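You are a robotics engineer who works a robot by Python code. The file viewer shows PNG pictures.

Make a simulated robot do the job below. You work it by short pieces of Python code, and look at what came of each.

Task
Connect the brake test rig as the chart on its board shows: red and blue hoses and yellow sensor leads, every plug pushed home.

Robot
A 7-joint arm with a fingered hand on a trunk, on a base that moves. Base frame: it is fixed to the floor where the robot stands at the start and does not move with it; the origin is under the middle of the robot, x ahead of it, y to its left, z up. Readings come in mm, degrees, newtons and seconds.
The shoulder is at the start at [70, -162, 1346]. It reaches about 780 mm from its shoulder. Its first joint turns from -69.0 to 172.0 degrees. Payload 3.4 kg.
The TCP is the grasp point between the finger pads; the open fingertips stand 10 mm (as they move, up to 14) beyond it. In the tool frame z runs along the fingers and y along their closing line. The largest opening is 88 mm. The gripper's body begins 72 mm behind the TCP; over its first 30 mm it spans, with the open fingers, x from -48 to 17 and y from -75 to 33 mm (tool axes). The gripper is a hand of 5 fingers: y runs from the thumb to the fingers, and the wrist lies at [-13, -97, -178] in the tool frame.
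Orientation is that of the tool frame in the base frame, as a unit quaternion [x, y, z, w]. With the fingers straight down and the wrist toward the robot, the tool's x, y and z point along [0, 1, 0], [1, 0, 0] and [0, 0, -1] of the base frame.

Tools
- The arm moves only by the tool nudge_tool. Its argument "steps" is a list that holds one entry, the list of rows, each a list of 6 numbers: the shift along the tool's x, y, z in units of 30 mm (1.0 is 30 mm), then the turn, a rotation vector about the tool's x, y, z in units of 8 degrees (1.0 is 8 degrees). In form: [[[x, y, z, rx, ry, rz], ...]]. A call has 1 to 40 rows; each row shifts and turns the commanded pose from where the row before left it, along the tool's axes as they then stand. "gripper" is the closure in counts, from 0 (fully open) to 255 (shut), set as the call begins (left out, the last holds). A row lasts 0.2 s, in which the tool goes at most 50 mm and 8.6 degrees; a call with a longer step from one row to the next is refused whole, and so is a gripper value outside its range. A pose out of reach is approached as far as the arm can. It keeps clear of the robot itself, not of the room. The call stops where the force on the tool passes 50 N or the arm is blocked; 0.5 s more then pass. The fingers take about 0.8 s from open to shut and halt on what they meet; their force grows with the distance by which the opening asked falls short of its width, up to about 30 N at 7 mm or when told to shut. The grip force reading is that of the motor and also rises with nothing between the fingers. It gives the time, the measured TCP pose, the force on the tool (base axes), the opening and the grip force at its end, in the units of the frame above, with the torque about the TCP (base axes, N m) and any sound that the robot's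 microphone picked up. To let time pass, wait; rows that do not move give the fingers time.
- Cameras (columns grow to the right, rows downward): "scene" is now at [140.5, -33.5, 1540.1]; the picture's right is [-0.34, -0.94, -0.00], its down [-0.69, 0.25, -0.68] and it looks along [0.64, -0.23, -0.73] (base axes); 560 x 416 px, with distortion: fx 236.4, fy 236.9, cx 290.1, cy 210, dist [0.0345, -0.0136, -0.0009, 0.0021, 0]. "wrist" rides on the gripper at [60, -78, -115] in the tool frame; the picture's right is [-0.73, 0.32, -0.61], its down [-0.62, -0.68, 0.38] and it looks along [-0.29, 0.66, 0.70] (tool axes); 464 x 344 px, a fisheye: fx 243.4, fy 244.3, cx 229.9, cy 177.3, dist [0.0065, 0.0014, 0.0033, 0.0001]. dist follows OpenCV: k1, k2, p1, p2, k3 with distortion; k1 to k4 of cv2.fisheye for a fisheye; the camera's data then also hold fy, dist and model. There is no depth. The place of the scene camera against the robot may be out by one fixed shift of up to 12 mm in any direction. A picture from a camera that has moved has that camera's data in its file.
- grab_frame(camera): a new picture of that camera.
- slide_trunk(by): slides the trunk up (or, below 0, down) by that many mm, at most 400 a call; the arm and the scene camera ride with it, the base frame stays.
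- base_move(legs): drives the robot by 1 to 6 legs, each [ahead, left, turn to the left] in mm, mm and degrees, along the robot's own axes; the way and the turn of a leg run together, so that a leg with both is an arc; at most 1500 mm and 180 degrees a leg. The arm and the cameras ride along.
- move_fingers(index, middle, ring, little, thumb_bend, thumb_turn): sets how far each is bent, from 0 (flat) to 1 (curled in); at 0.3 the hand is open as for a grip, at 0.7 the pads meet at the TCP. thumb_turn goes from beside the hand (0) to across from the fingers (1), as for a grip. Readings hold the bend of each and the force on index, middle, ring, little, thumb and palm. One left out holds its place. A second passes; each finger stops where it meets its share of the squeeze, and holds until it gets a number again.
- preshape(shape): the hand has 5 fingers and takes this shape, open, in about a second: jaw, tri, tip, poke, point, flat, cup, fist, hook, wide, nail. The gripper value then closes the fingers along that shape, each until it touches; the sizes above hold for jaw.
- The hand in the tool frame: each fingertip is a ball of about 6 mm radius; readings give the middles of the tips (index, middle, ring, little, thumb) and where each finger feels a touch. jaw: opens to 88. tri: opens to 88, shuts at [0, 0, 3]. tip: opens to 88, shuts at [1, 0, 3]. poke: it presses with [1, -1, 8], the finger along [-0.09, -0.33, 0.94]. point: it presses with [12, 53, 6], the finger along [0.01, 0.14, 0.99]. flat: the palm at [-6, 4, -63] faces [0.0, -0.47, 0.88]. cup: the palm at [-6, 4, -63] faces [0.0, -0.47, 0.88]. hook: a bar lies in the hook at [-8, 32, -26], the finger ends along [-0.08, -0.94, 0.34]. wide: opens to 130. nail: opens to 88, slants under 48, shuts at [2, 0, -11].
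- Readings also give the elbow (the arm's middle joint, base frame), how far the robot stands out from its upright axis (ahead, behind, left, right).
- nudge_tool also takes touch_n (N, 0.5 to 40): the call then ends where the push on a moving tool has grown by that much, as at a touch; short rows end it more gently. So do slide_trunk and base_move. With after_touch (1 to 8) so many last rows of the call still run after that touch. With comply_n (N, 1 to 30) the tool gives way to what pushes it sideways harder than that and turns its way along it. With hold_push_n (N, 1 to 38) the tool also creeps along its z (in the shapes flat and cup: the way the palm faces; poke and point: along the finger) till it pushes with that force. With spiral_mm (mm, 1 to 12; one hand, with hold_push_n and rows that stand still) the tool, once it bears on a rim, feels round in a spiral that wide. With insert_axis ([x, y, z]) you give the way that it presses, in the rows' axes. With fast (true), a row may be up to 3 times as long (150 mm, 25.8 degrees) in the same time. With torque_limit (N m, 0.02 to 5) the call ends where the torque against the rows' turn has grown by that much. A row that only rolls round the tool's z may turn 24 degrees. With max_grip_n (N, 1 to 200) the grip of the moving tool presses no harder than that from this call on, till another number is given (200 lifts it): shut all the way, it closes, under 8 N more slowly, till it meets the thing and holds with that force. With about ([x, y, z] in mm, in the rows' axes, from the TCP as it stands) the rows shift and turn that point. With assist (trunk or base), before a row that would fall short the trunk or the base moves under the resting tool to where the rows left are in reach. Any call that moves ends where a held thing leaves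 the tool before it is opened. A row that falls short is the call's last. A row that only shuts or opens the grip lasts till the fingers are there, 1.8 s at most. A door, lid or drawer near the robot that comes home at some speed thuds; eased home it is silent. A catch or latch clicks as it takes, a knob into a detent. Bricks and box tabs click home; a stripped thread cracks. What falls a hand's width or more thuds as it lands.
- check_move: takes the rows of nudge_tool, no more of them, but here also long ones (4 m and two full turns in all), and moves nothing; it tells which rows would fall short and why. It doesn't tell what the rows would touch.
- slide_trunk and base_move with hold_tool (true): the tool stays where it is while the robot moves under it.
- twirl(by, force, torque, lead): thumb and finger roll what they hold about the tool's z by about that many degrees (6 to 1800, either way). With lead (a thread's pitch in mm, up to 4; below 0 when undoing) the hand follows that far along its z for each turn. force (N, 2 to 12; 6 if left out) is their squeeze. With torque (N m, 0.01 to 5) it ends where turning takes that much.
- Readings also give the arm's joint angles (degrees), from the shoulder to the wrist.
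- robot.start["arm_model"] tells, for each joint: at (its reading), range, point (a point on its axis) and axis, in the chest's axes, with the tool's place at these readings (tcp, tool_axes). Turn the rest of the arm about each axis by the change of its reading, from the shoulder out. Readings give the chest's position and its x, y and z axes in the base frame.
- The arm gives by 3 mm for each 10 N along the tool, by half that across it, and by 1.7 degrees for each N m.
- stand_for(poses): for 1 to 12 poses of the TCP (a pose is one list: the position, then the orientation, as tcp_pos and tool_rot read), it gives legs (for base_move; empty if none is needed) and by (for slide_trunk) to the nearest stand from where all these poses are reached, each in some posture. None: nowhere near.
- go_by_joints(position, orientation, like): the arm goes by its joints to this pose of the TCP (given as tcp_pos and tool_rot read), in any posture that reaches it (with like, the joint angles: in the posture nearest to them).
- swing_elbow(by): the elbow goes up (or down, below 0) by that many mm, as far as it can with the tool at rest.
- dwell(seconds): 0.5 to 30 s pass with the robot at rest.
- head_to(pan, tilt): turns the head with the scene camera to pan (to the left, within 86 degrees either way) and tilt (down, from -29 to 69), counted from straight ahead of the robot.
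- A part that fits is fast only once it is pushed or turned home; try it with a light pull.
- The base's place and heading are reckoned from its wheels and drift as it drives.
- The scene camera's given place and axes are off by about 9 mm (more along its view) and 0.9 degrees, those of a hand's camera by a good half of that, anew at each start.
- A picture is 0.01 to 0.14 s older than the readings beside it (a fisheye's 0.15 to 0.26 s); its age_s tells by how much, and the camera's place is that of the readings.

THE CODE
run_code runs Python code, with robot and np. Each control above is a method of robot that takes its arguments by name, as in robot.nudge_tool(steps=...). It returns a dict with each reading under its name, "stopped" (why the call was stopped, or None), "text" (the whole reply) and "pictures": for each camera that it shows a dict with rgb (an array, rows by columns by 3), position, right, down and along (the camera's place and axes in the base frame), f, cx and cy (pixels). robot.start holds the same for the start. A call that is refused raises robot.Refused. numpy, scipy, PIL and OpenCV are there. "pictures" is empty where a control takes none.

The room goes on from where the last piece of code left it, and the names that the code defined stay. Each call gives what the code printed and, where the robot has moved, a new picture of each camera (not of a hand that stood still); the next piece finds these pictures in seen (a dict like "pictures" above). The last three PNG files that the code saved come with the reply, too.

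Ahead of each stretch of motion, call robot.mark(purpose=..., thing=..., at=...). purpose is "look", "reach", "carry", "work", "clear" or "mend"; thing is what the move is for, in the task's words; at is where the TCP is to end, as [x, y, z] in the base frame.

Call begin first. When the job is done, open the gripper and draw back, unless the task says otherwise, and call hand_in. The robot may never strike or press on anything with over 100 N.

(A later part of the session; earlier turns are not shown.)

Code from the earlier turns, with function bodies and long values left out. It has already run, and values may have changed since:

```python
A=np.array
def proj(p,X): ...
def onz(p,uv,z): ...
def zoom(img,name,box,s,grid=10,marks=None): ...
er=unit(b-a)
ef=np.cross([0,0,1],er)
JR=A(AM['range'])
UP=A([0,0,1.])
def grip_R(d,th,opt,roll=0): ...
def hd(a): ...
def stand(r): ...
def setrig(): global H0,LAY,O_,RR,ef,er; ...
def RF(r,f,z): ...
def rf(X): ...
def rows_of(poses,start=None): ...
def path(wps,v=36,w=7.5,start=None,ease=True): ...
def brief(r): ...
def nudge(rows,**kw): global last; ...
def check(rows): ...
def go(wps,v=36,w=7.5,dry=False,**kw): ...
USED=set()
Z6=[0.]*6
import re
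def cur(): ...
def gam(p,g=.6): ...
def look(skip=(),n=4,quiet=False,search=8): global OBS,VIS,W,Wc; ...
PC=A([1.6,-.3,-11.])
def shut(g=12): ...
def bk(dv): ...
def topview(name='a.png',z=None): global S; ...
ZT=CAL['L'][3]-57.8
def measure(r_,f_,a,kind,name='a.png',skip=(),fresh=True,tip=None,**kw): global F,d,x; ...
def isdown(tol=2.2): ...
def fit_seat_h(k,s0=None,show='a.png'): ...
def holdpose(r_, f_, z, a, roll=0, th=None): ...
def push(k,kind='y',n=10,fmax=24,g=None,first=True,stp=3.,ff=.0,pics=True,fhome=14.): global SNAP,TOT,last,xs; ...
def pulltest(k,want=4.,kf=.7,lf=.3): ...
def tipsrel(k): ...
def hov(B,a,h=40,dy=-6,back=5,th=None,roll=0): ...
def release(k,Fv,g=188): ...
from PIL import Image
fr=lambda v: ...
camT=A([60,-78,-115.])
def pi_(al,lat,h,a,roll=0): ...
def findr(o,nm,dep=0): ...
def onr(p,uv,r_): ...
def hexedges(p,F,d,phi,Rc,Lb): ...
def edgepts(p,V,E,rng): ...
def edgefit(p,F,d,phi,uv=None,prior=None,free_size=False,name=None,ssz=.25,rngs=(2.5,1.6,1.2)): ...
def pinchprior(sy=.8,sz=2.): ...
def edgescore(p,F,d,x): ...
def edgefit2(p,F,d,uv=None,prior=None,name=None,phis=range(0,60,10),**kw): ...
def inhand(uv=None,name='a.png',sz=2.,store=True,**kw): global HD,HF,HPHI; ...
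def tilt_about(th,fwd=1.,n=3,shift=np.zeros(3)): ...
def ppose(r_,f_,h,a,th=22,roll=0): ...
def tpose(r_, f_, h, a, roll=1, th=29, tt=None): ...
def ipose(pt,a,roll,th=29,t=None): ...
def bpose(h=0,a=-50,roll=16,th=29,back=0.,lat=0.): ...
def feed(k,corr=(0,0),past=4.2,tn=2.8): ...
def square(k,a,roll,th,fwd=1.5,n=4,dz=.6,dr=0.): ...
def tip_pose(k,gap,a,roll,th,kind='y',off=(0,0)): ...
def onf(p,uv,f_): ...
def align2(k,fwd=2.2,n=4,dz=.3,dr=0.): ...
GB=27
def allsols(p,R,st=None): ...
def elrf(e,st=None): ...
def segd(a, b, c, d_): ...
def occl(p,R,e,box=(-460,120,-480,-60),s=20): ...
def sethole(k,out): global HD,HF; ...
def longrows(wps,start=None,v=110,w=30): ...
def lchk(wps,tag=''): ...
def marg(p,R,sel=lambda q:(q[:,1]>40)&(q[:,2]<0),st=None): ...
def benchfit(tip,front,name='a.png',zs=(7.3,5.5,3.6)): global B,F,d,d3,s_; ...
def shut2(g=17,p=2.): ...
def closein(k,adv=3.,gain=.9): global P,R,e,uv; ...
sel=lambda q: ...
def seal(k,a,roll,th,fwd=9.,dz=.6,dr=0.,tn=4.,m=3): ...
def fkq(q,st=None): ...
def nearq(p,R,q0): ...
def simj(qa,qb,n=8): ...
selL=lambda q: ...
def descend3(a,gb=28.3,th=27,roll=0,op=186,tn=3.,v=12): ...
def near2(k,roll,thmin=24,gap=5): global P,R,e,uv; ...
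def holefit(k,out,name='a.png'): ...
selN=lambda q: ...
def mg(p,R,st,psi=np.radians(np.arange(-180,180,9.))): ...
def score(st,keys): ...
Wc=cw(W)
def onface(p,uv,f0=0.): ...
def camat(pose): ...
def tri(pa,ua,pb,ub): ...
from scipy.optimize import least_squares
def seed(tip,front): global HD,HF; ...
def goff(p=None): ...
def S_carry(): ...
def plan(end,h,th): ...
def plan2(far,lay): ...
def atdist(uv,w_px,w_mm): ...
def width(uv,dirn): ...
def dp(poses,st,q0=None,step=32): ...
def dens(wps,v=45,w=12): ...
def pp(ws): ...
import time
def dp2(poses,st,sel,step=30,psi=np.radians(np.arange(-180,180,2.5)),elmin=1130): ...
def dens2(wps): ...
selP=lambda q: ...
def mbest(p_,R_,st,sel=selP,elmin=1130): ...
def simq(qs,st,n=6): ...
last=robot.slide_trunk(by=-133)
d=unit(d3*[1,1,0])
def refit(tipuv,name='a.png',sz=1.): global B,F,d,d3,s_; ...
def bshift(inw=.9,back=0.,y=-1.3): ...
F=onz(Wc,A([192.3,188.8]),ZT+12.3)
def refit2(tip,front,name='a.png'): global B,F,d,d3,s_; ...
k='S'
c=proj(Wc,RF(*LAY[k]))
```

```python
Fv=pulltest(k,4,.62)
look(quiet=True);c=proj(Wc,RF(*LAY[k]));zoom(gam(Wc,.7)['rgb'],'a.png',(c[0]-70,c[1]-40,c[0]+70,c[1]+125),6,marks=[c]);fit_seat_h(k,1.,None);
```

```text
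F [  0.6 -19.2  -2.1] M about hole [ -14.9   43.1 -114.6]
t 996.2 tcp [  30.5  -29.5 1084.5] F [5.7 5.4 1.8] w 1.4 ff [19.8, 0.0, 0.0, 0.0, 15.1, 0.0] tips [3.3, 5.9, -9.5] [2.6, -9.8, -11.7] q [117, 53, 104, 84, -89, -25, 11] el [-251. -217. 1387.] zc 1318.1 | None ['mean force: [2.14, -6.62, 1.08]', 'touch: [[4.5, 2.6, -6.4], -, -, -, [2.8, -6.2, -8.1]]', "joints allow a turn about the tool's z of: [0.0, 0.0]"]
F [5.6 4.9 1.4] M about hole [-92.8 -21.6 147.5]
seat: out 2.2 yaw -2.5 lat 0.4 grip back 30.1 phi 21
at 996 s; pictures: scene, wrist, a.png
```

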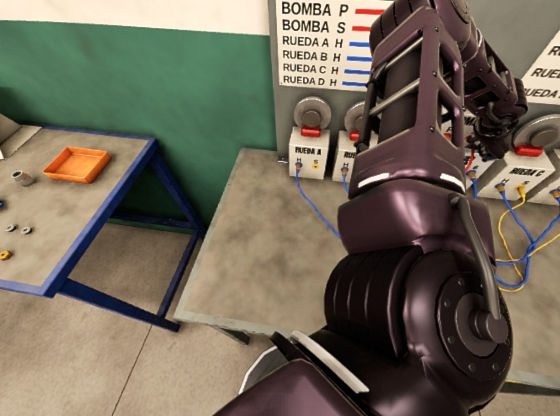

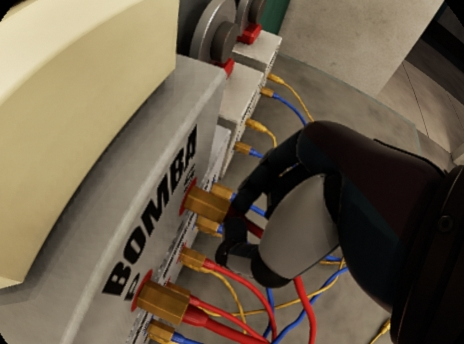

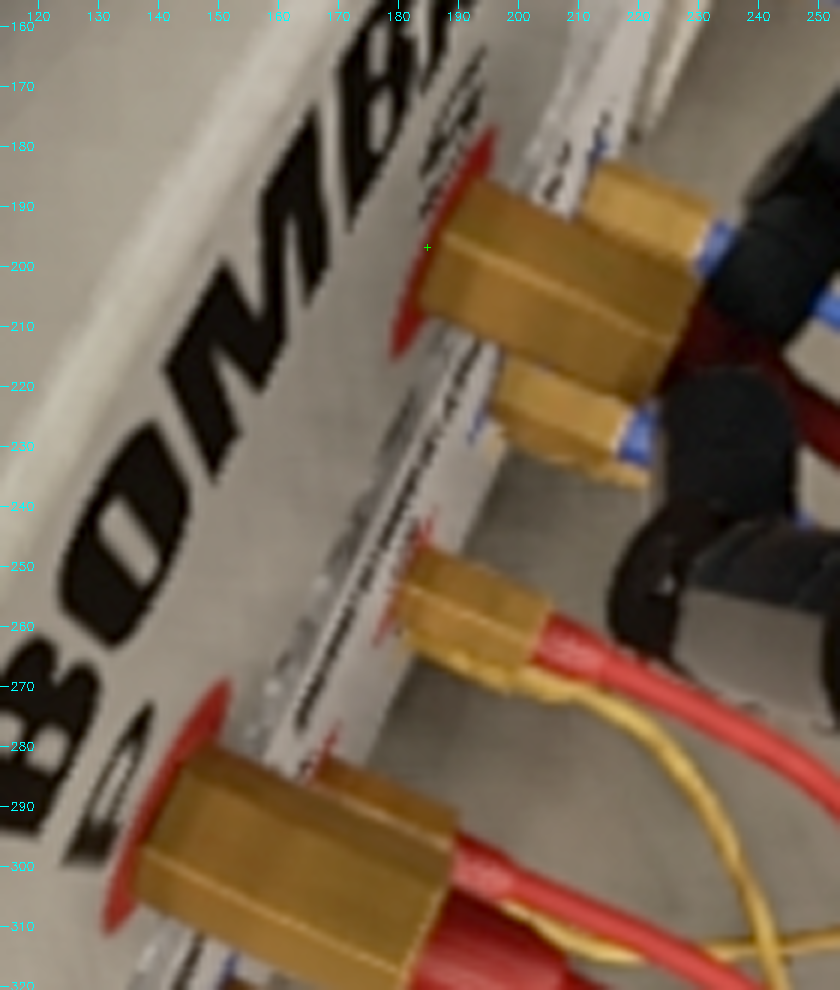

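```python
robot.mark(purpose='clear',thing='red hose plug in BOMBA S',at=(cur()[0]+UP*30-ef*20).tolist())
nudge([bk(ef*Fv[1]*.45+er*1.3),Z6],gripper=206);USED.add(k)
look(quiet=True);tipsrel(k)
P,R=cur();w1=(P-R[:,2]*24-ef*8,R);w2=holdpose(40,-90,1130,-8,8,27)
go([w1,w2],v=16,w=5)
look(quiet=True);Image.fromarray(gam(Wc,.8)['rgb']).resize((1392,1032),Image.BICUBIC).save('a.png')
```

```text
t 997.1 tcp [  28.2  -30.6 1084.3] F [0.2 1.2 0.2] w 18.1 ff [0.0, 0.0, 0.0, 0.0, 0.0, 0.1] tips [2.4, 15.1, -11.2] [2.0, -16.5, -11.1] q [116, 53, 104, 84, -90, -25, 12] el [-250. -215. 1387.] zc 1318.6 | None ["joints allow a turn about the tool's z of: [0.0, 0.0]"]
index [ 16.6 -32.7  -1.9] thumb [-14.6 -32.4   3.2] mid [  1.  -32.5   0.6]
t 998.8 tcp [  39.8  -85.8 1119.7] F [ 0.1  0.5 -0.7] w 18.0 ff [0.0, 0.0, 0.0, 0.1, 0.0, 0.0] tips [2.4, 15.1, -11.2] [2.1, -15.5, -12.3] q [123, 47, 95, 99, -78, -26, 1] el [-269. -222. 1416.] zc 1315.6 | None ["joints allow a turn about the tool's z of: [0.0, 0.0]"]
at 999 s; pictures: scene, wrist, a.png
```

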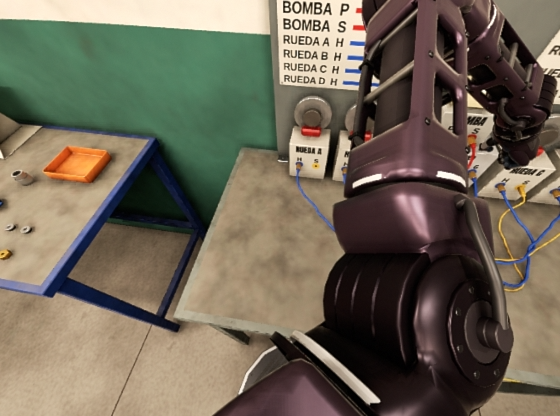

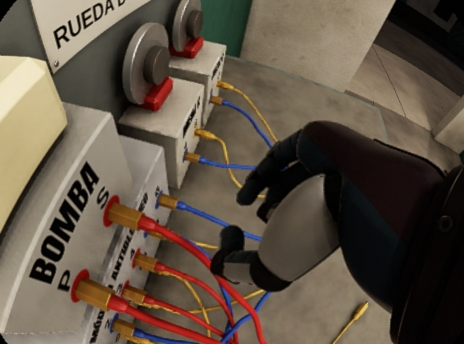

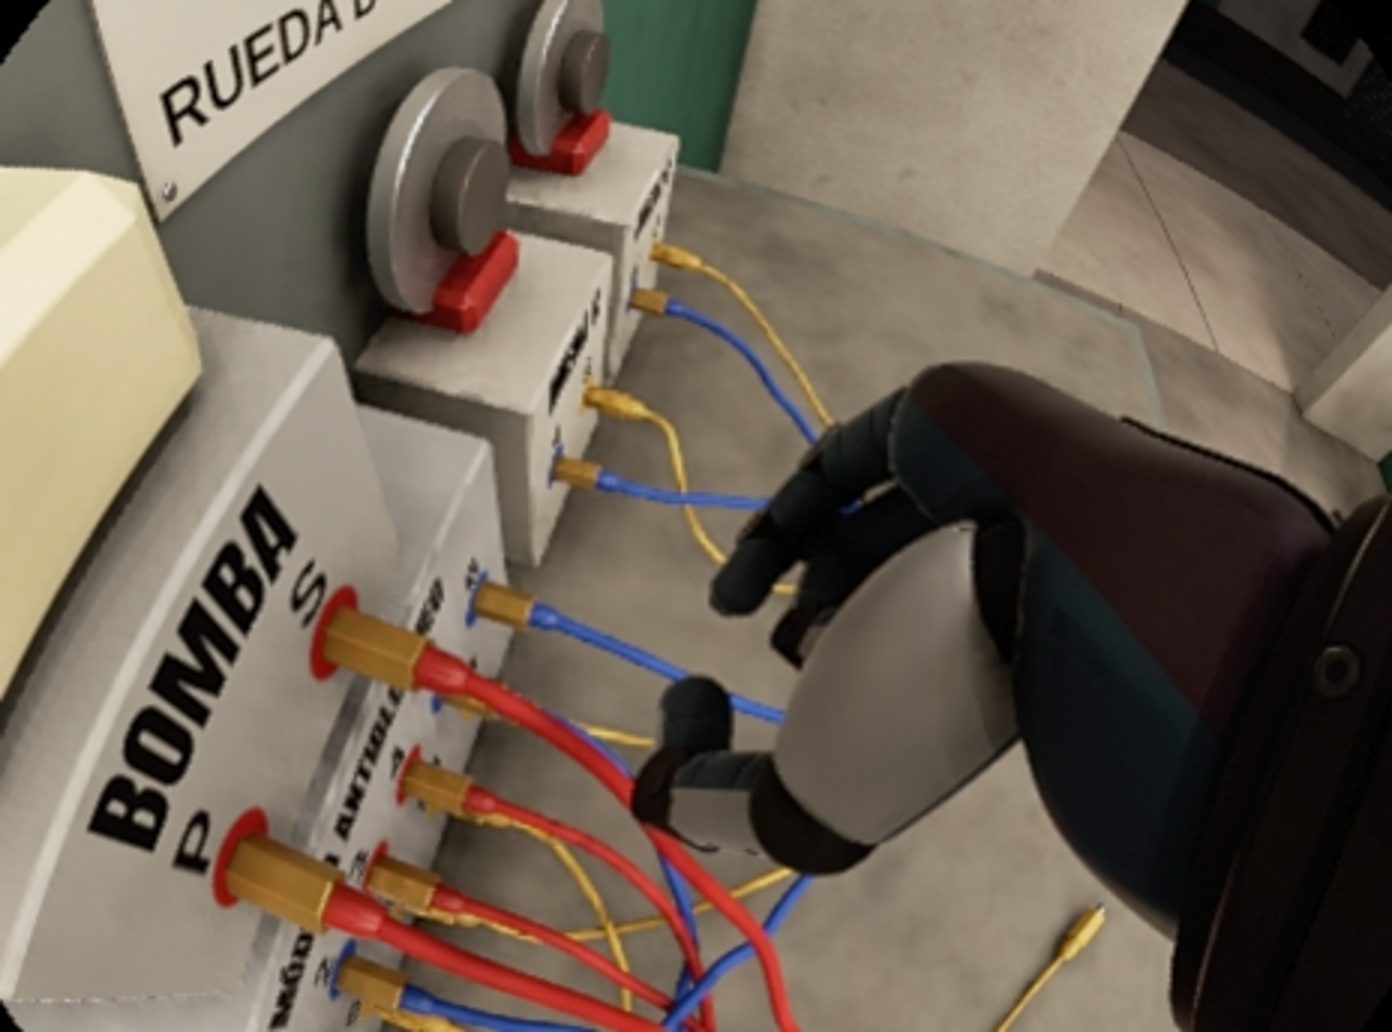

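```python
for uv in ((367,302.5),(364.5,306),(357,316),(335,341)): print(rf(onz(Wc,A(uv,float),ZT+5)).round())
print(GB,LAY['AS'],LAY['AH'],LAY['BH'],LAY['BS'])
topview('a.png')
```

```text
[  47. -379.  886.]
[  40. -374.  886.]
[  21. -358.  886.]
[ -26. -318.  886.]
27 [-352.2    0.   940.4] [-407.3    0.   940.4] [-257.5    0.   940.4] [-202.4    0.   940.4]
at 999 s; pictures: a.png
```

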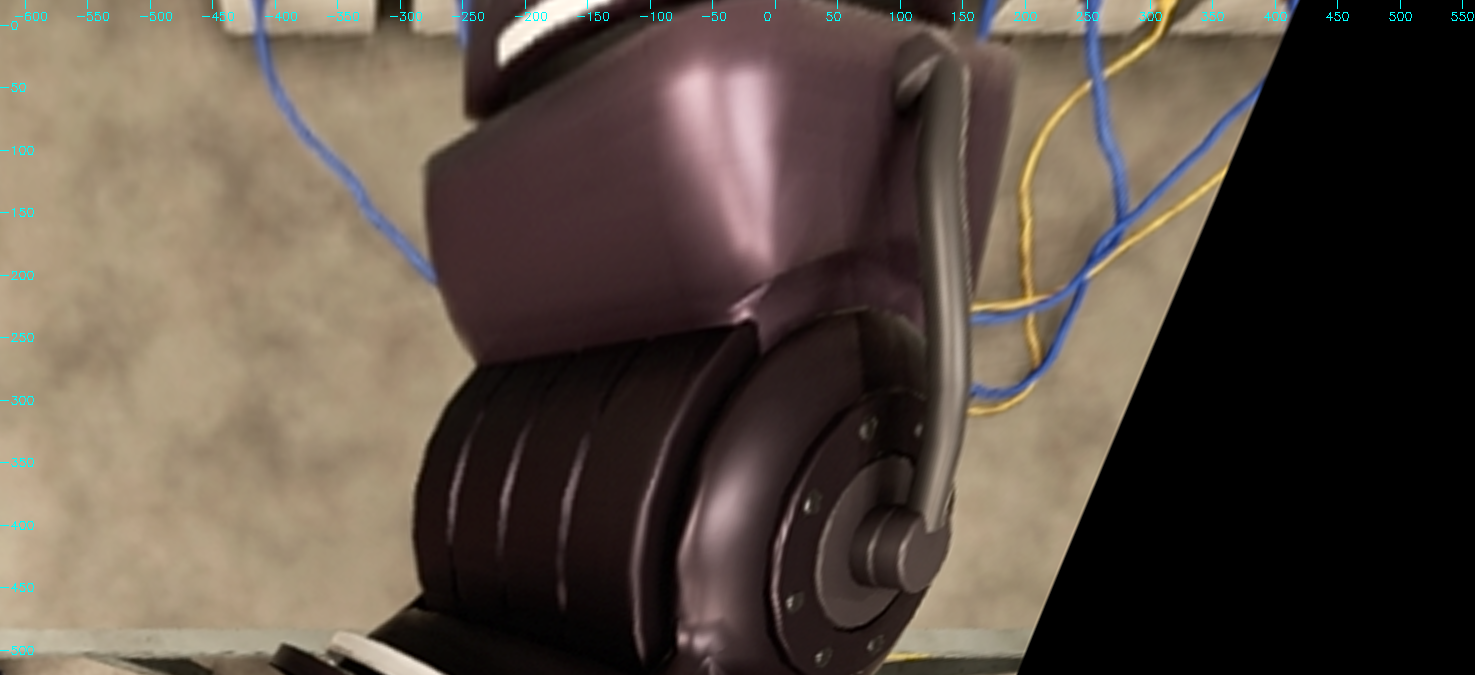

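```python
st=stand(last);print(st)
k='AS'
ap=[holdpose(62,-170,1112,-35,8,28),holdpose(72,-262,1040,-72,5,26),holdpose(45,-335,965,-110,0,26),holdpose(16,-351,922,-128,0,27)]
pk=holdpose(20,-355,887,-128,0,27)
print(lchk(ap+[pk],'approach'))
qa=mbest(*holdpose(10,-345,925,-120,0,28),st);qb=mbest(*holdpose(-352,-90,940,0,26,28),st);print(qa,qb)
simq([qa[1],qb[1]],st,12)
```

```text
(np.float64(-298.83820908483193), np.float64(-687.5277006119129), np.float64(56.86324469187036), np.float64(1315.6))
approach 7 every row is in reach
True
(24, [133, 84, 122, 84, -14, 48, 17]) (25, [78, -6, 120, 101, -59, -38, 51])
[133  84 122  84 -14  48  17] tcp [  16. -343.  915.] hd -120 pit 28 roll 1 cam [  53. -276. 1045.] el [-114. -246. 1310.]
[128  76 122  85 -18  41  20] tcp [  53. -293.  947.] hd -116 pit 33 roll 10 cam [  58. -237. 1087.] el [-142. -232. 1334.]
[124  69 122  87 -22  34  23] tcp [  75. -238.  983.] hd -113 pit 38 roll 17 cam [  51. -198. 1127.] el [-175. -221. 1352.]
[119  62 122  88 -25  26  26] tcp [  79. -181. 1018.] hd -108 pit 42 roll 23 cam [  33. -160. 1161.] el [-213. -213. 1364.]
[115  54 121  90 -29  19  28] tcp [  64. -124. 1049.] hd -102 pit 46 roll 26 cam [   5. -124. 1189.] el [-253. -209. 1370.]
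[110  46 121  91 -33  12  31] tcp [  33.  -73. 1073.] hd -94 pit 49 roll 27 cam [ -32.  -92. 1208.] el [-295. -210. 1369.]
[106  39 121  92 -36   5  34] tcp [ -13.  -30. 1085.] hd -84 pit 51 roll 27 cam [ -77.  -66. 1218.] el [-337. -215. 1361.]
[101  32 121  94 -40  -2  37] tcp [ -69.    2. 1086.] hd -72 pit 52 roll 26 cam [-127.  -46. 1217.] el [-378. -226. 1349.]
[ 96  24 121  95 -44  -9  40] tcp [-133.   19. 1073.] hd -58 pit 50 roll 25 cam [-179.  -34. 1207.] el [-416. -241. 1331.]
[ 92  16 120  97 -48 -16  42] tcp [-198.   20. 1048.] hd -44 pit 47 roll 25 cam [-233.  -31. 1186.] el [-451. -263. 1310.]
[ 87   9 120  98 -52 -24  45] tcp [-260.    2. 1014.] hd -32 pit 42 roll 25 cam [-284.  -39. 1158.] el [-481. -289. 1286.]
[ 83   2 120 100 -55 -31  48] tcp [-316.  -33.  973.] hd -21 pit 34 roll 26 cam [-331.  -57. 1122.] el [-506. -321. 1262.]
[ 78  -6 120 101 -59 -38  51] tcp [-361.  -85.  931.] hd -13 pit 25 roll 26 cam [-373.  -86. 1081.] el [-525. -357. 1237.]
at 999 s; pictures: scene, wrist
```

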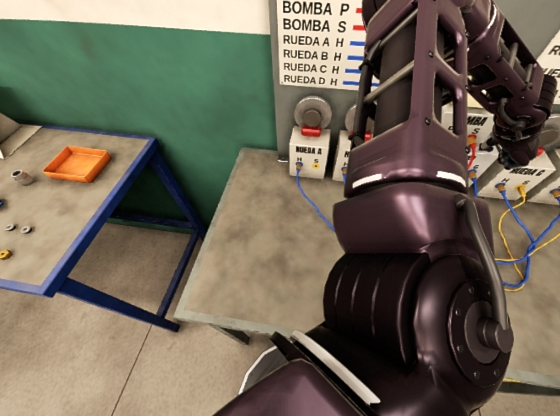

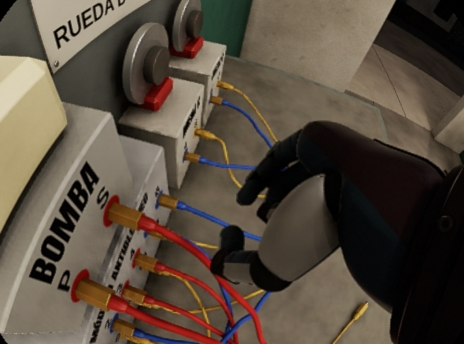

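```python
def ang(R_):
    Rr=RR.T@R_;x_=Rr[:,0];z_=Rr[:,2]
    th=np.degrees(np.arctan2(x_[2],-z_[2]));dd=x_*np.cos(np.radians(th))+z_*np.sin(np.radians(th))
    return np.degrees(np.arctan2(-dd[0],dd[1])),th,-np.degrees(np.arcsin(Rr[2,1]))
def optpath(qa,qb,nom,st,N=13,wp=1/25.):
    nom=A(nom,float);L=np.r_[0,np.cumsum(np.linalg.norm(np.diff(nom,axis=0),axis=1))];tt=np.linspace(0,L[-1],200);C=np.c_[[np.interp(tt,L,nom[:,i]) for i in range(3)]].T
    lo=JR[:,0].copy();lo[3]=12
    Q0=np.linspace(qa,qb,N)[1:-1]
    def res(x):
        Q=np.vstack([qa,x.reshape(-1,7),qb]);r=[np.diff(Q,axis=0).ravel()/12,np.diff(Q,2,axis=0).ravel()/6]
        for q in Q[1:-1]:
            p_,R_,e_,w_=fkq(q,st);x_=rf(p_);dd=C-x_;i=np.argmin((dd**2).sum(1));h,th,ro=ang(R_)
            m=np.minimum(q-lo,JR[:,1]-q)
            r.append(np.r_[dd[i]*[wp,wp,2*wp]*3,(th-29)/5,max(0,-ro-5)/3,max(0,ro-28)/3,np.maximum(0,14-m)/1.5])
        return np.concatenate(r)
    o=least_squares(res,Q0.ravel(),max_nfev=60);return np.vstack([qa,o.x.reshape(-1,7),qb])
nom=[(14,-343,915),(-50,-300,940),(-170,-225,945),(-290,-165,945),(-361,-85,931)]
t0=time.time();QY=optpath(A(qa[1],float),A(qb[1],float),nom,st);print(time.time()-t0)
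for q in QY:
    p_,R_,e_,w_=fkq(q,st);print(q.round().astype(int),rf(p_).round(),np.round(ang(R_)),'cam',rf(p_+R_@camT).round(),'wr',rf(w_).round(),'el',rf(e_).round())
cy=[fkq(q,st)[:2] for q in QY]
print(lchk(ap+[pk]+cy+[holdpose(-352,-20,940,0,28,28)],'all'))
```

```text
8.296915054321289
[133  84 122  84 -14  48  17] [  16. -343.  915.] [-119.   28.    1.] cam [  53. -276. 1045.] wr [ -20. -214. 1067.] el [-114. -246. 1310.]
[129  78 126  96 -22  33  26] [   4. -336.  919.] [-112.   30.    8.] cam [  22. -279. 1058.] wr [ -59. -229. 1079.] el [-138. -233. 1329.]
[124  71 130 107 -31  19  35] [ -16. -322.  927.] [-104.   29.   15.] cam [  -9. -280. 1072.] wr [ -97. -244. 1096.] el [-171. -222. 1347.]
[118  64 132 115 -39   4  43] [ -33. -311.  934.] [-98.  27.  21.] cam [ -28. -285. 1083.] wr [-119. -263. 1111.] el [-206. -213. 1353.]
[110  57 134 120 -47 -10  50] [ -45. -302.  940.] [-92.  25.  25.] cam [ -38. -287. 1090.] wr [-129. -278. 1123.] el [-244. -207. 1348.]
[100  48 135 124 -54 -22  55] [ -65. -286.  945.] [-83.  22.  27.] cam [ -55. -273. 1095.] wr [-145. -281. 1131.] el [-299. -206. 1330.]
[ 91  33 135 125 -58 -31  59] [-101. -262.  946.] [-69.  22.  25.] cam [ -95. -243. 1096.] wr [-182. -270. 1132.] el [-378. -224. 1300.]
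[ 85  17 134 125 -59 -34  61] [-144. -239.  945.] [-54.  24.  22.] cam [-153. -215. 1095.] wr [-232. -262. 1127.] el [-450. -266. 1272.]
[ 84   4 131 123 -58 -34  62] [-208. -202.  945.] [-39.  26.  22.] cam [-223. -185. 1094.] wr [-288. -252. 1124.] el [-501. -314. 1265.]
[ 84  -5 128 115 -57 -35  60] [-301. -148.  942.] [-23.  27.  28.] cam [-308. -144. 1093.] wr [-350. -228. 1122.] el [-529. -352. 1268.]
[ 82  -7 125 109 -57 -35  57] [-335. -116.  937.] [-12.  29.  28.] cam [-343. -118. 1088.] wr [-370. -208. 1114.] el [-531. -360. 1255.]
[ 80  -7 122 104 -58 -36  54] [-353.  -95.  933.] [-5. 29. 28.] cam [-362.  -98. 1084.] wr [-378. -191. 1110.] el [-528. -359. 1245.]
[ 78  -6 120 101 -59 -38  51] [-361.  -85.  931.] [ 1. 28. 26.] cam [-373.  -86. 1081.] wr [-379. -180. 1109.] el [-525. -357. 1237.]
all 21 every row is in reach
True
at 999 s; pictures: scene, wrist
```

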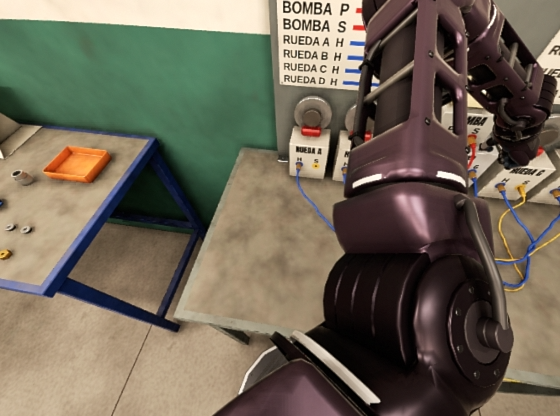

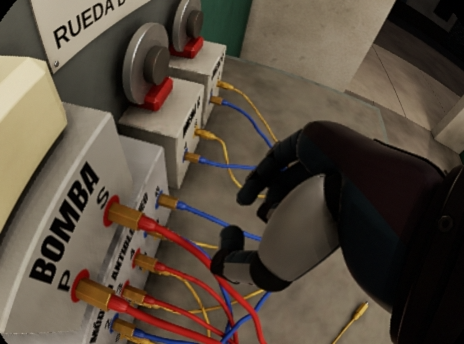

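```python
robot.mark(purpose='reach',thing='yellow sensor plug for RUEDA A S',at=pk[0].tolist())
go(ap,v=36,w=7,gripper=184)
look(quiet=True);measure(41,-373,-130,'y',fresh=False)
Image.fromarray(gam(Wc,.8)['rgb']).resize((1392,1032),Image.BICUBIC).save('b.png')
```

```text
t 1003.0 tcp [  19.6 -354.4  912.2] F [-0.2  0.1 -0.6] w 25.1 ff [0.0, 0.0, 0.0, 0.1, 0.1, 0.0] tips [2.2, 19.6, -10.1] [2.1, -19.3, -12.3] q [48, 52, 146, 80, -114, -77, 151] el [-232. -241. 1179.] zc 1316.7 | None ["joints allow a turn about the tool's z of: [10.0, -110.0]"]
plug [40.46, -371.46, -131.83, 886.8, -0.0, 1.36] rms 0.116
grip point in tool [-10.8  -2.   23. ] [88.7  6.4 45.7]
at 1003 s; pictures: scene, wrist, a.png, b.png
```

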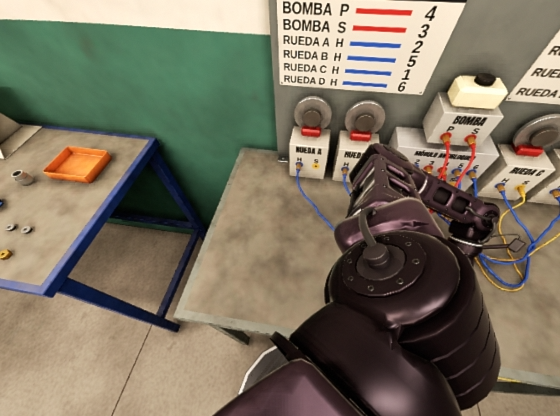

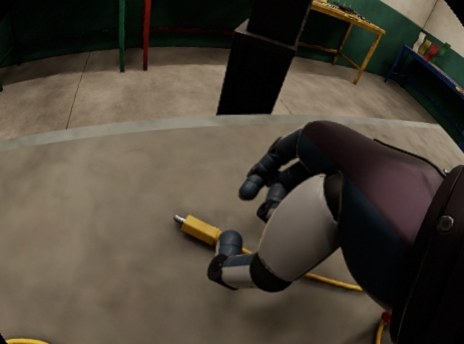

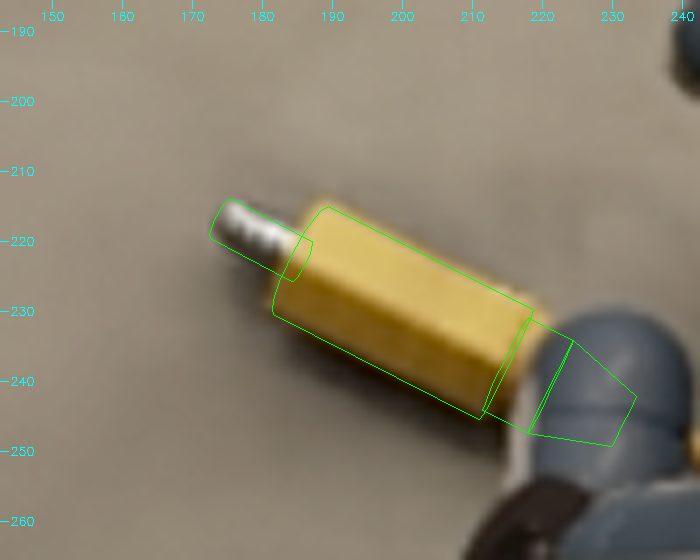

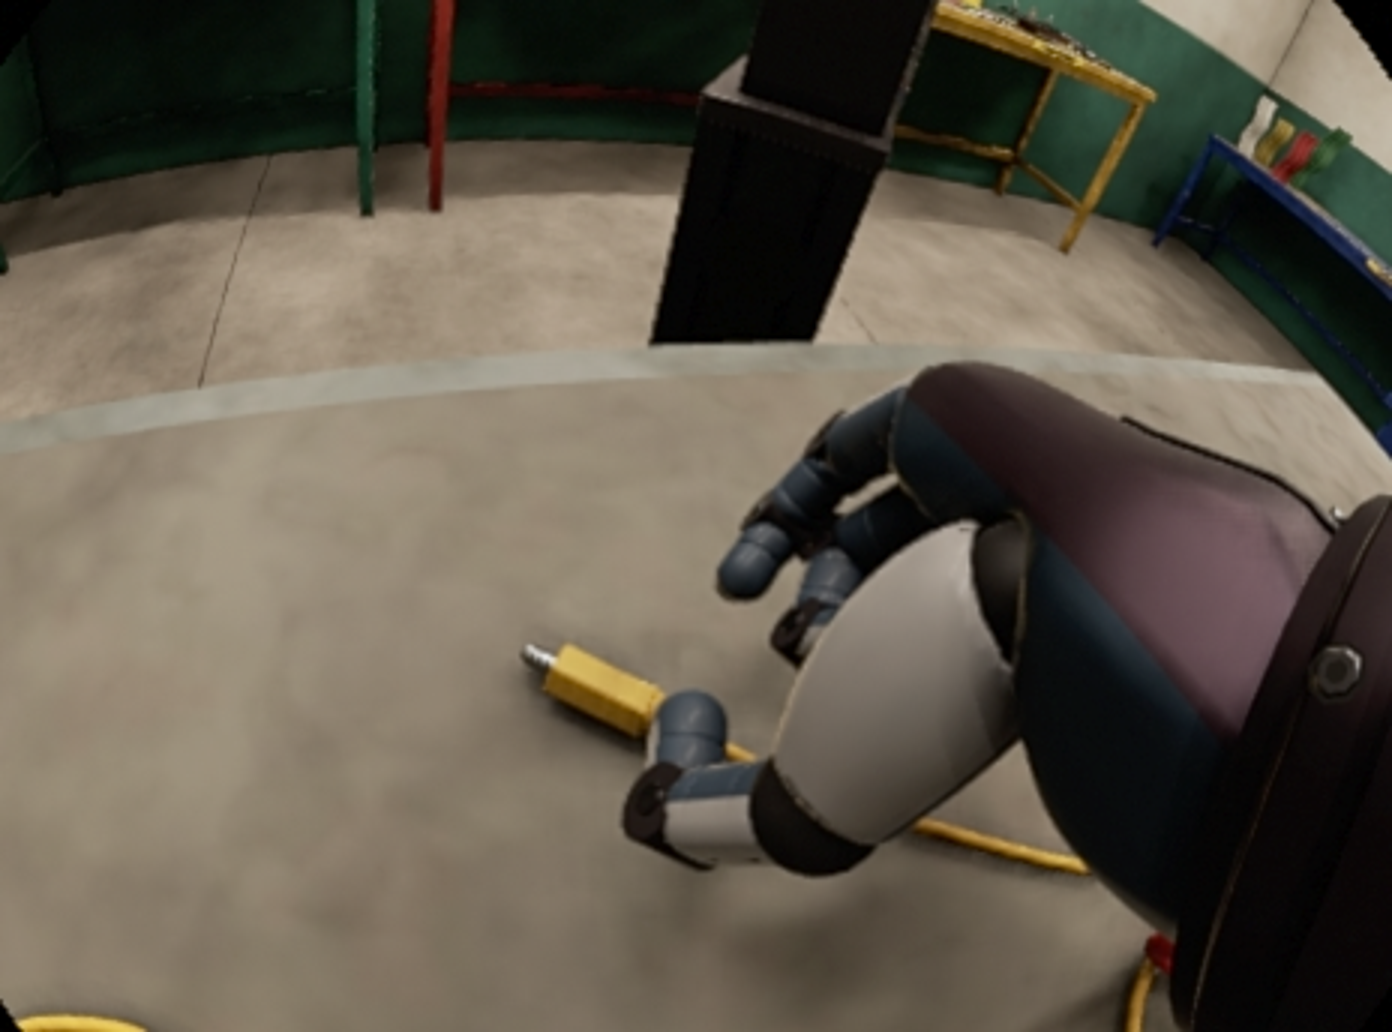

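```python
B=F-d*GB
for a_,th_,ro_ in ((-131,27,0),(-128,27,0),(-125,27,0),(-131,27,6),(-128,27,6),(-131,24,0)):
    Rg=grip_R(hd(a_),th_,'A',ro_);gp=B-Rg@PC
    print(a_,th_,ro_,end=' ');lchk([(gp+UP*14,Rg),(gp-UP*4,Rg)]+cy+[holdpose(-352,-20,940,0,28,28)])
```

```text
-131 27 0  16 would fall short: row 1, 2 (row 1: joint 3, 6 at its end (1 is at the shoulder); short by 12.0 mm and 2.0 degrees; another posture of the arm reaches the last pose; with assist the robot looks for a place from which the rows are in reach)
-128 27 0  16 would fall short: row 1, 2 (row 1: joint 3, 6 at its end (1 is at the shoulder); short by 5.0 mm and 0.0 degrees; another posture of the arm reaches the last pose; with assist the robot looks for a place from which the rows are in reach)
-125 27 0  16 every row is in reach
-131 27 6  16 every row is in reach
-128 27 6  16 every row is in reach
-131 24 0  16 would fall short: row 1, 2 (row 1: joint 3, 6 at its end (1 is at the shoulder); short by 13.0 mm and 2.0 degrees; another posture of the arm reaches the last pose; with assist the robot looks for a place from which the rows are in reach)
at 1003 s; pictures: scene, wrist
```

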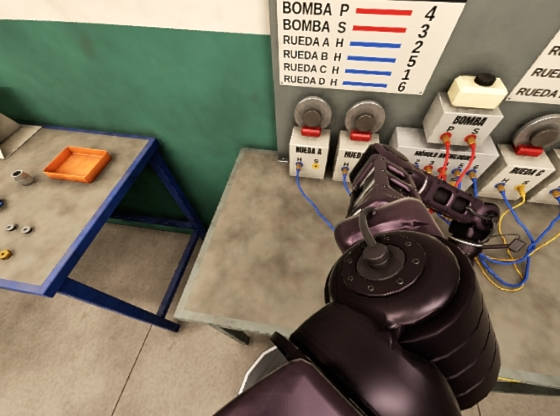

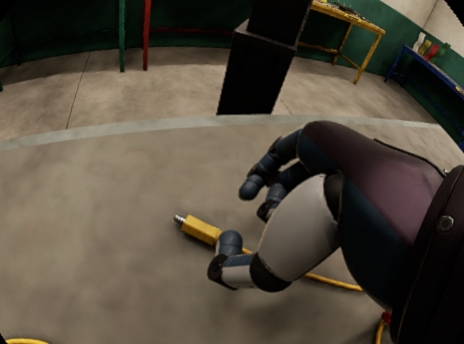

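```python
selL2=lambda q:(q[:,2]>60)&(q[:,5]<0)&(q[:,4]<0)
for dzc in (0,-35):
  st2=st[:3]+(st[3]+dzc,)
  for a_,th_,ro_ in ((-128,27,0),(-126,27,3),(-128,27,4),(-128,27,6),(-128,29,6),(-126,28,6),(-130,28,8)):
    Rg=grip_R(hd(a_),th_,'A',ro_);gp=B-Rg@PC;print(dzc,a_,th_,ro_,mbest(gp,Rg,st2,selL2,1080))
```

```text
0 -128 27 0 (-1, None)
0 -126 27 3 (0, [37, 43, 145, 77, -99, -81, 150])
0 -128 27 4 (0, [38, 45, 147, 77, -100, -79, 151])
0 -128 27 6 (1, [38, 43, 145, 79, -97, -80, 150])
0 -128 29 6 (2, [38, 43, 145, 78, -98, -79, 153])
0 -126 28 6 (2, [39, 42, 145, 80, -98, -78, 150])
0 -130 28 8 (2, [38, 43, 145, 80, -96, -79, 152])
-35 -128 27 0 (1, [46, 51, 146, 80, -111, -79, 149])
-35 -126 27 3 (3, [45, 47, 142, 84, -105, -78, 146])
-35 -128 27 4 (3, [47, 49, 144, 84, -106, -77, 147])
-35 -128 27 6 (5, [46, 47, 142, 86, -103, -77, 146])
-35 -128 29 6 (5, [47, 47, 142, 85, -104, -76, 149])
-35 -126 28 6 (5, [46, 45, 141, 86, -102, -77, 145])
-35 -130 28 8 (5, [47, 47, 142, 87, -102, -76, 148])
at 1003 s; pictures: none, as the robot has not moved
```

```python
Rg=grip_R(hd(-129),28,'A',4);gp=B-Rg@PC;P,R=cur()
go([(gp+UP*34,Rg)],v=5,w=2.5)
look(quiet=True);measure(40.5,-371.5,-132,'y',fresh=False);P,R=cur();print('pinch-B',(P+R@PC-(F-d*GB))@np.c_[d,np.cross(d,UP),UP])
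```

```text
t 1003.8 tcp [  23.6 -356.7  909.5] F [-0.4  0.3  0.3] w 25.1 ff [0.0, 0.1, 0.1, 0.0, 0.0, 0.1] tips [2.2, 19.6, -10.1] [2.1, -19.3, -12.3] q [49, 51, 146, 83, -110, -73, 150] el [-234. -240. 1179.] zc 1316.5 | None ["joints allow a turn about the tool's z of: [20.0, -110.0]"]
plug [42.35, -371.25, -131.79, 886.8, -0.0, 1.26] rms 0.119
grip point in tool [-13.2  -0.7  18.3] [88.4  5.5 46.3]
pinch-B [-0.5  2.7 32.7]
at 1004 s; pictures: scene, wrist, a.png
```

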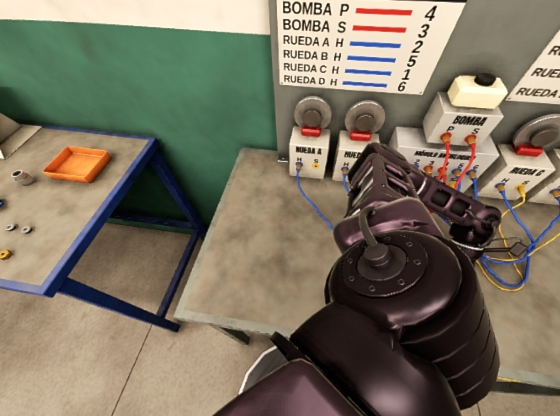

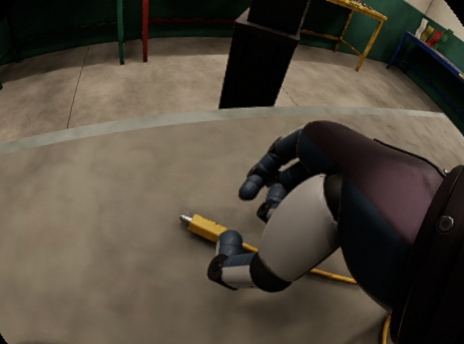

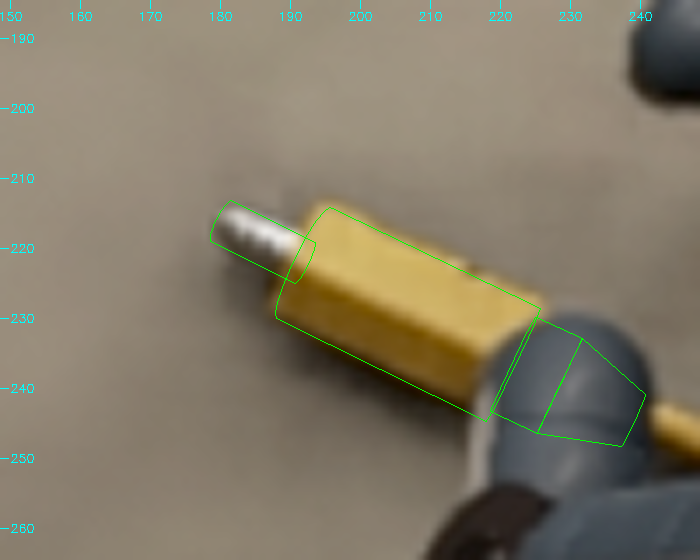

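```python
last=robot.slide_trunk(by=-25);brief(last)
look(quiet=True);measure(42,-371.3,-132,'y',fresh=False);P,R=cur();print('pinch-B',(P+R@PC-(F-d*GB))@np.c_[d,np.cross(d,UP),UP])
```

```text
t 1004.8 tcp [  22.5 -356.2  884.4] F [ 0.3  0.4 -0.2] w 25.1 ff [0.1, 0.1, 0.0, 0.0, 0.0, 0.0] tips [2.2, 19.6, -10.1] [2.1, -19.3, -12.3] q [49, 51, 146, 83, -110, -73, 150] el [-235. -241. 1155.] zc 1291.4 | None []
plug [40.81, -372.25, -131.28, 886.8, -0.0, 1.2] rms 0.103
grip point in tool [-1.5 -1.  -3.3] [88.5  4.3 46.4]
pinch-B [-0.8  1.3  8.2]
at 1005 s; pictures: scene, wrist, a.png
```

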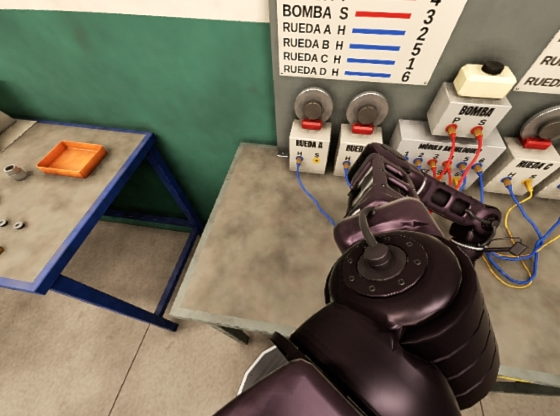

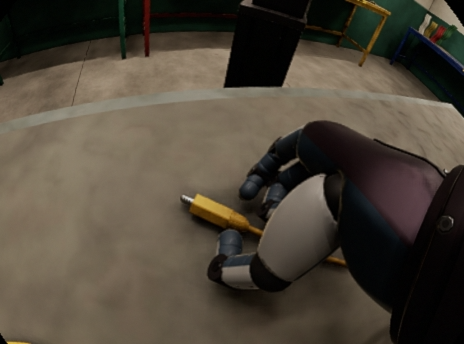

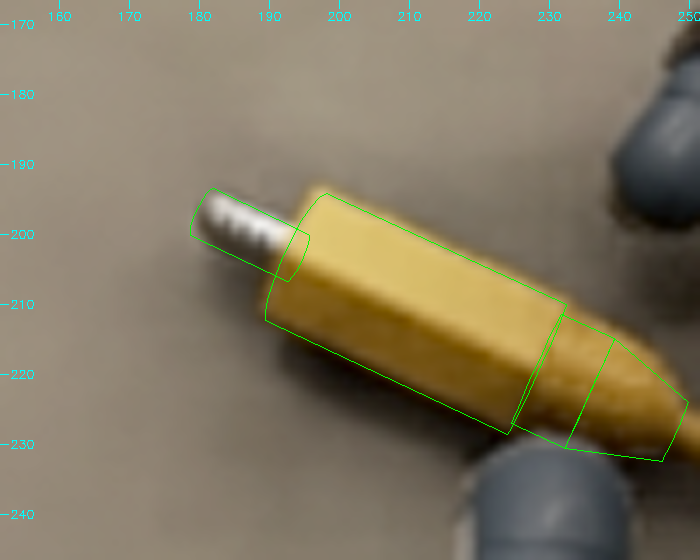

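```python
P,R=cur();s_=np.cross(d,UP);p1=P+d*.5-s_*2.0
ps=[(p1-UP*h,R) for h in (3,5.5,7.5,9,10.5,12)];rows=rows_of(ps);print(check(rows)[:200].split('fingertips')[0])
nudge(rows,touch_n=3)
print(isdown());measure(41,-372,-131.3,'y',fresh=False);P,R=cur();print('pinch-B',(P+R@PC-(F-d*GB))@np.c_[d,np.cross(d,UP),UP],proj(Wc,F-d*23))
```

```text
every row is in reach

t 1006.5 tcp [  24.3 -355.8  877.1] F [-0.1 -0.1  2.2] w 24.4 ff [1.7, 0.0, 0.1, 0.0, 0.1, 0.0] tips [1.5, 17.7, -10.1] [2.1, -19.3, -12.3] q [46, 50, 146, 81, -108, -75, 151] el [-237. -245. 1145.] zc 1290.5 | stopped in row 6: the force on the tool changed by as much as was asked; the commanded pose now lies on the row's line, as far along as the tool got ['touch: [[-3.0, 19.1, -6.5], -, -, -, -]', "joints allow a turn about the tool's z of: [10.0, -110.0]", "stopped in row 6: the force on the tool changed by as much as was asked; the commanded pose now lies on the row's line, as far along as the tool got"]
tips over bench 7.0 grip point in tool [  1.    0.2 -10.2]
True
plug [40.67, -371.56, -128.99, 886.8, -0.0, 1.15] rms 0.128
grip point in tool [  0.5   0.8 -10.5] [88.4  0.7 46.8]
pinch-B [ 0.7 -1.1  1. ] [234.1 211.9]
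at 1006 s; pictures: scene, wrist, a.png
```

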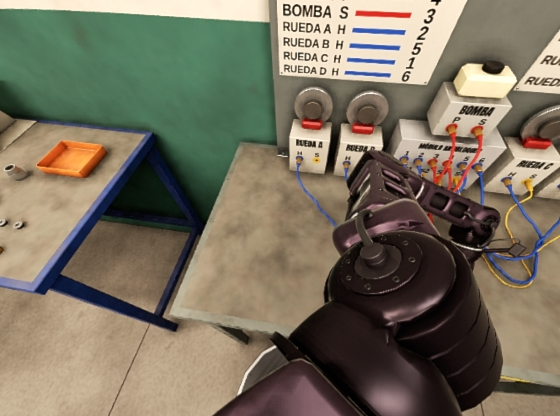

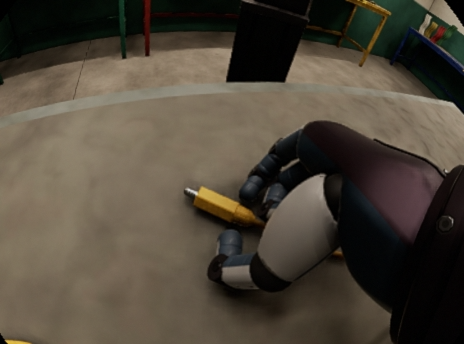

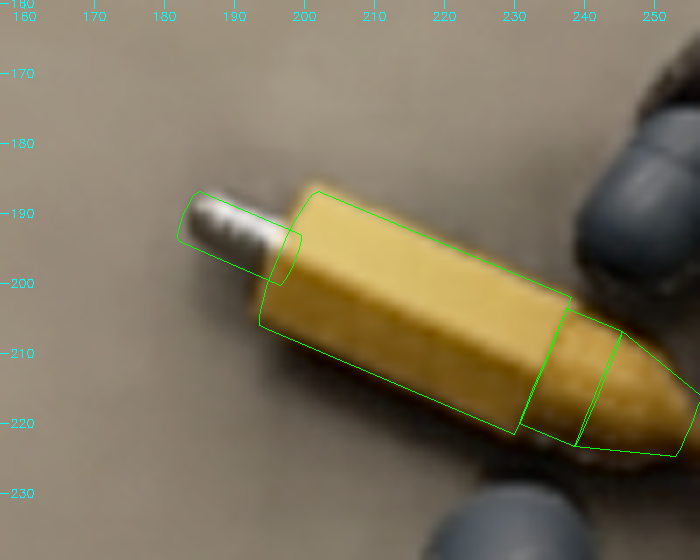

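```python
shut(15);goff(28);print(re.search(r'touch: .*',last['text']).group(0),last['grasp_force'])
look(quiet=True);zoom(gam(Wc,.8)['rgb'],'a.png',(160,160,280,250),8);
```

```text
t 1009.2 tcp [  25.1 -355.9  875.3] F [-0.6 -1.5  3.2] w 5.5 ff [15.6, 0.0, 0.1, 0.0, 13.3, 0.1] tips [3.6, 5.6, -11.1] [1.9, -11.6, -12.1] q [46, 50, 146, 81, -108, -75, 151] el [-236. -247. 1144.] zc 1290.6 | None ['mean force: [-0.2, 0.11, 2.85]', 'touch: [[3.7, 4.5, -9.3], -, -, -, [3.4, -8.0, -8.5]]', "joints allow a turn about the tool's z of: [10.0, -110.0]"]
contact toward palm: index -1.5 thumb -2.5
touch: [[3.7, 4.5, -9.3], -, -, -, [3.4, -8.0, -8.5]] 15.5
at 1009 s; pictures: scene, wrist, a.png
```

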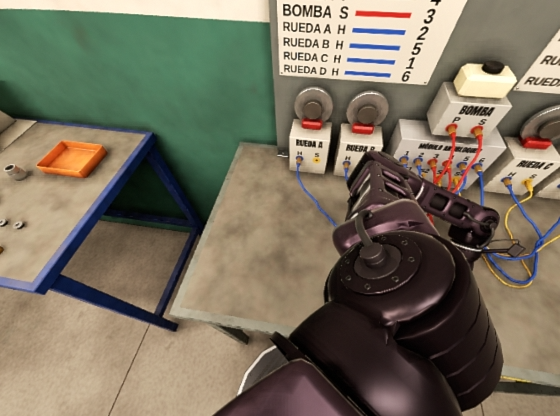

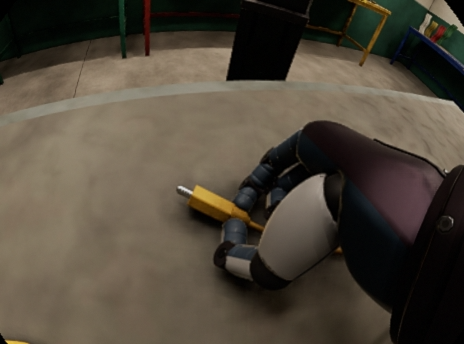

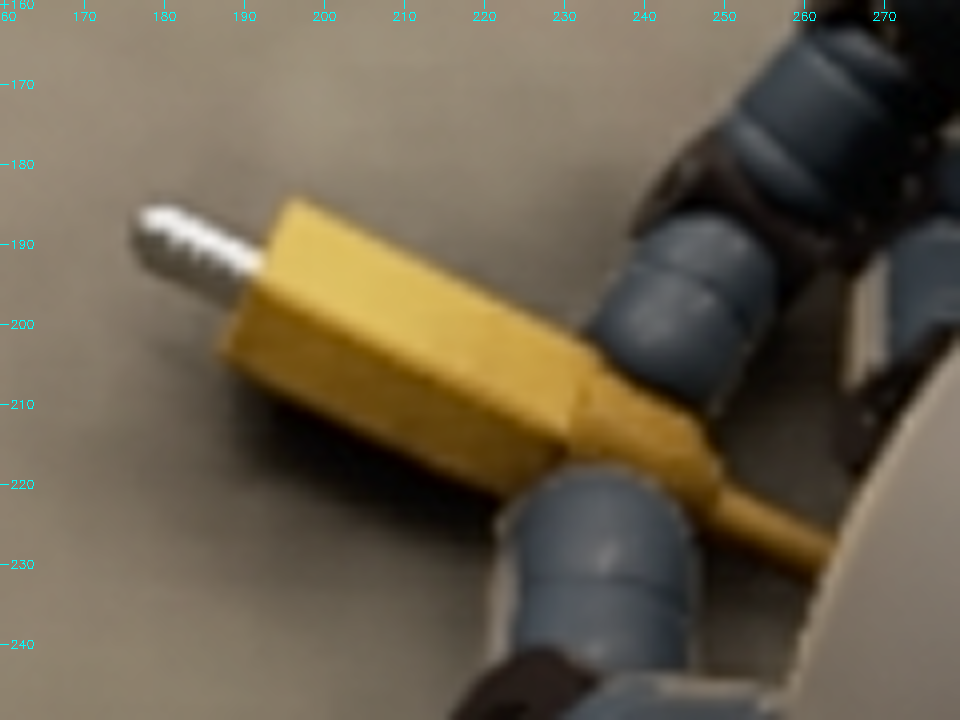

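```python
k='AS'
cy2=[holdpose(16,-351,918,-124,5,28),holdpose(-45,-298,950,-90,14,28),holdpose(-150,-228,956,-52,22,28),holdpose(-285,-155,953,-20,26,28),holdpose(-349,-80,942,-2,27,28)]
ok=lchk(cy2+[holdpose(-352,-20,940,0,28,28)],'all')
rows=rows_of(path(cy2,v=28,w=6));print(len(rows),check(rows)[:300].split('fingertips')[0])
if ok:
    robot.mark(purpose='carry',thing='yellow sensor plug to RUEDA A S',at=cy2[-1][0].tolist())
    go(cy2[:3],v=26,w=6);goff(25)
    look(quiet=True);topview('a.png');lchk(cy2[3:]+[holdpose(-352,-20,940,0,28,28)],'rest')
```

```text
all 9 every row is in reach
24 every row is in reach

t 1012.8 tcp [-151.  -219.7  945.3] F [-0.7  0.1  0.1] w 4.2 ff [5.8, 0.0, 0.1, 0.0, 6.0, 0.0] tips [3.1, 6.2, -10.1] [1.5, -10.9, -11.0] q [80, 7, 124, 126, -66, -43, 74] el [-484. -301. 1222.] zc 1291.5 | None ['touch: [[2.9, 2.9, -9.3], -, -, -, [3.0, -7.0, -8.6]]', "joints allow a turn about the tool's z of: [150.0, -50.0]"]
contact toward palm: index -0.8 thumb -1.5
rest 4 every row is in reach
at 1013 s; pictures: scene, wrist, a.png
```

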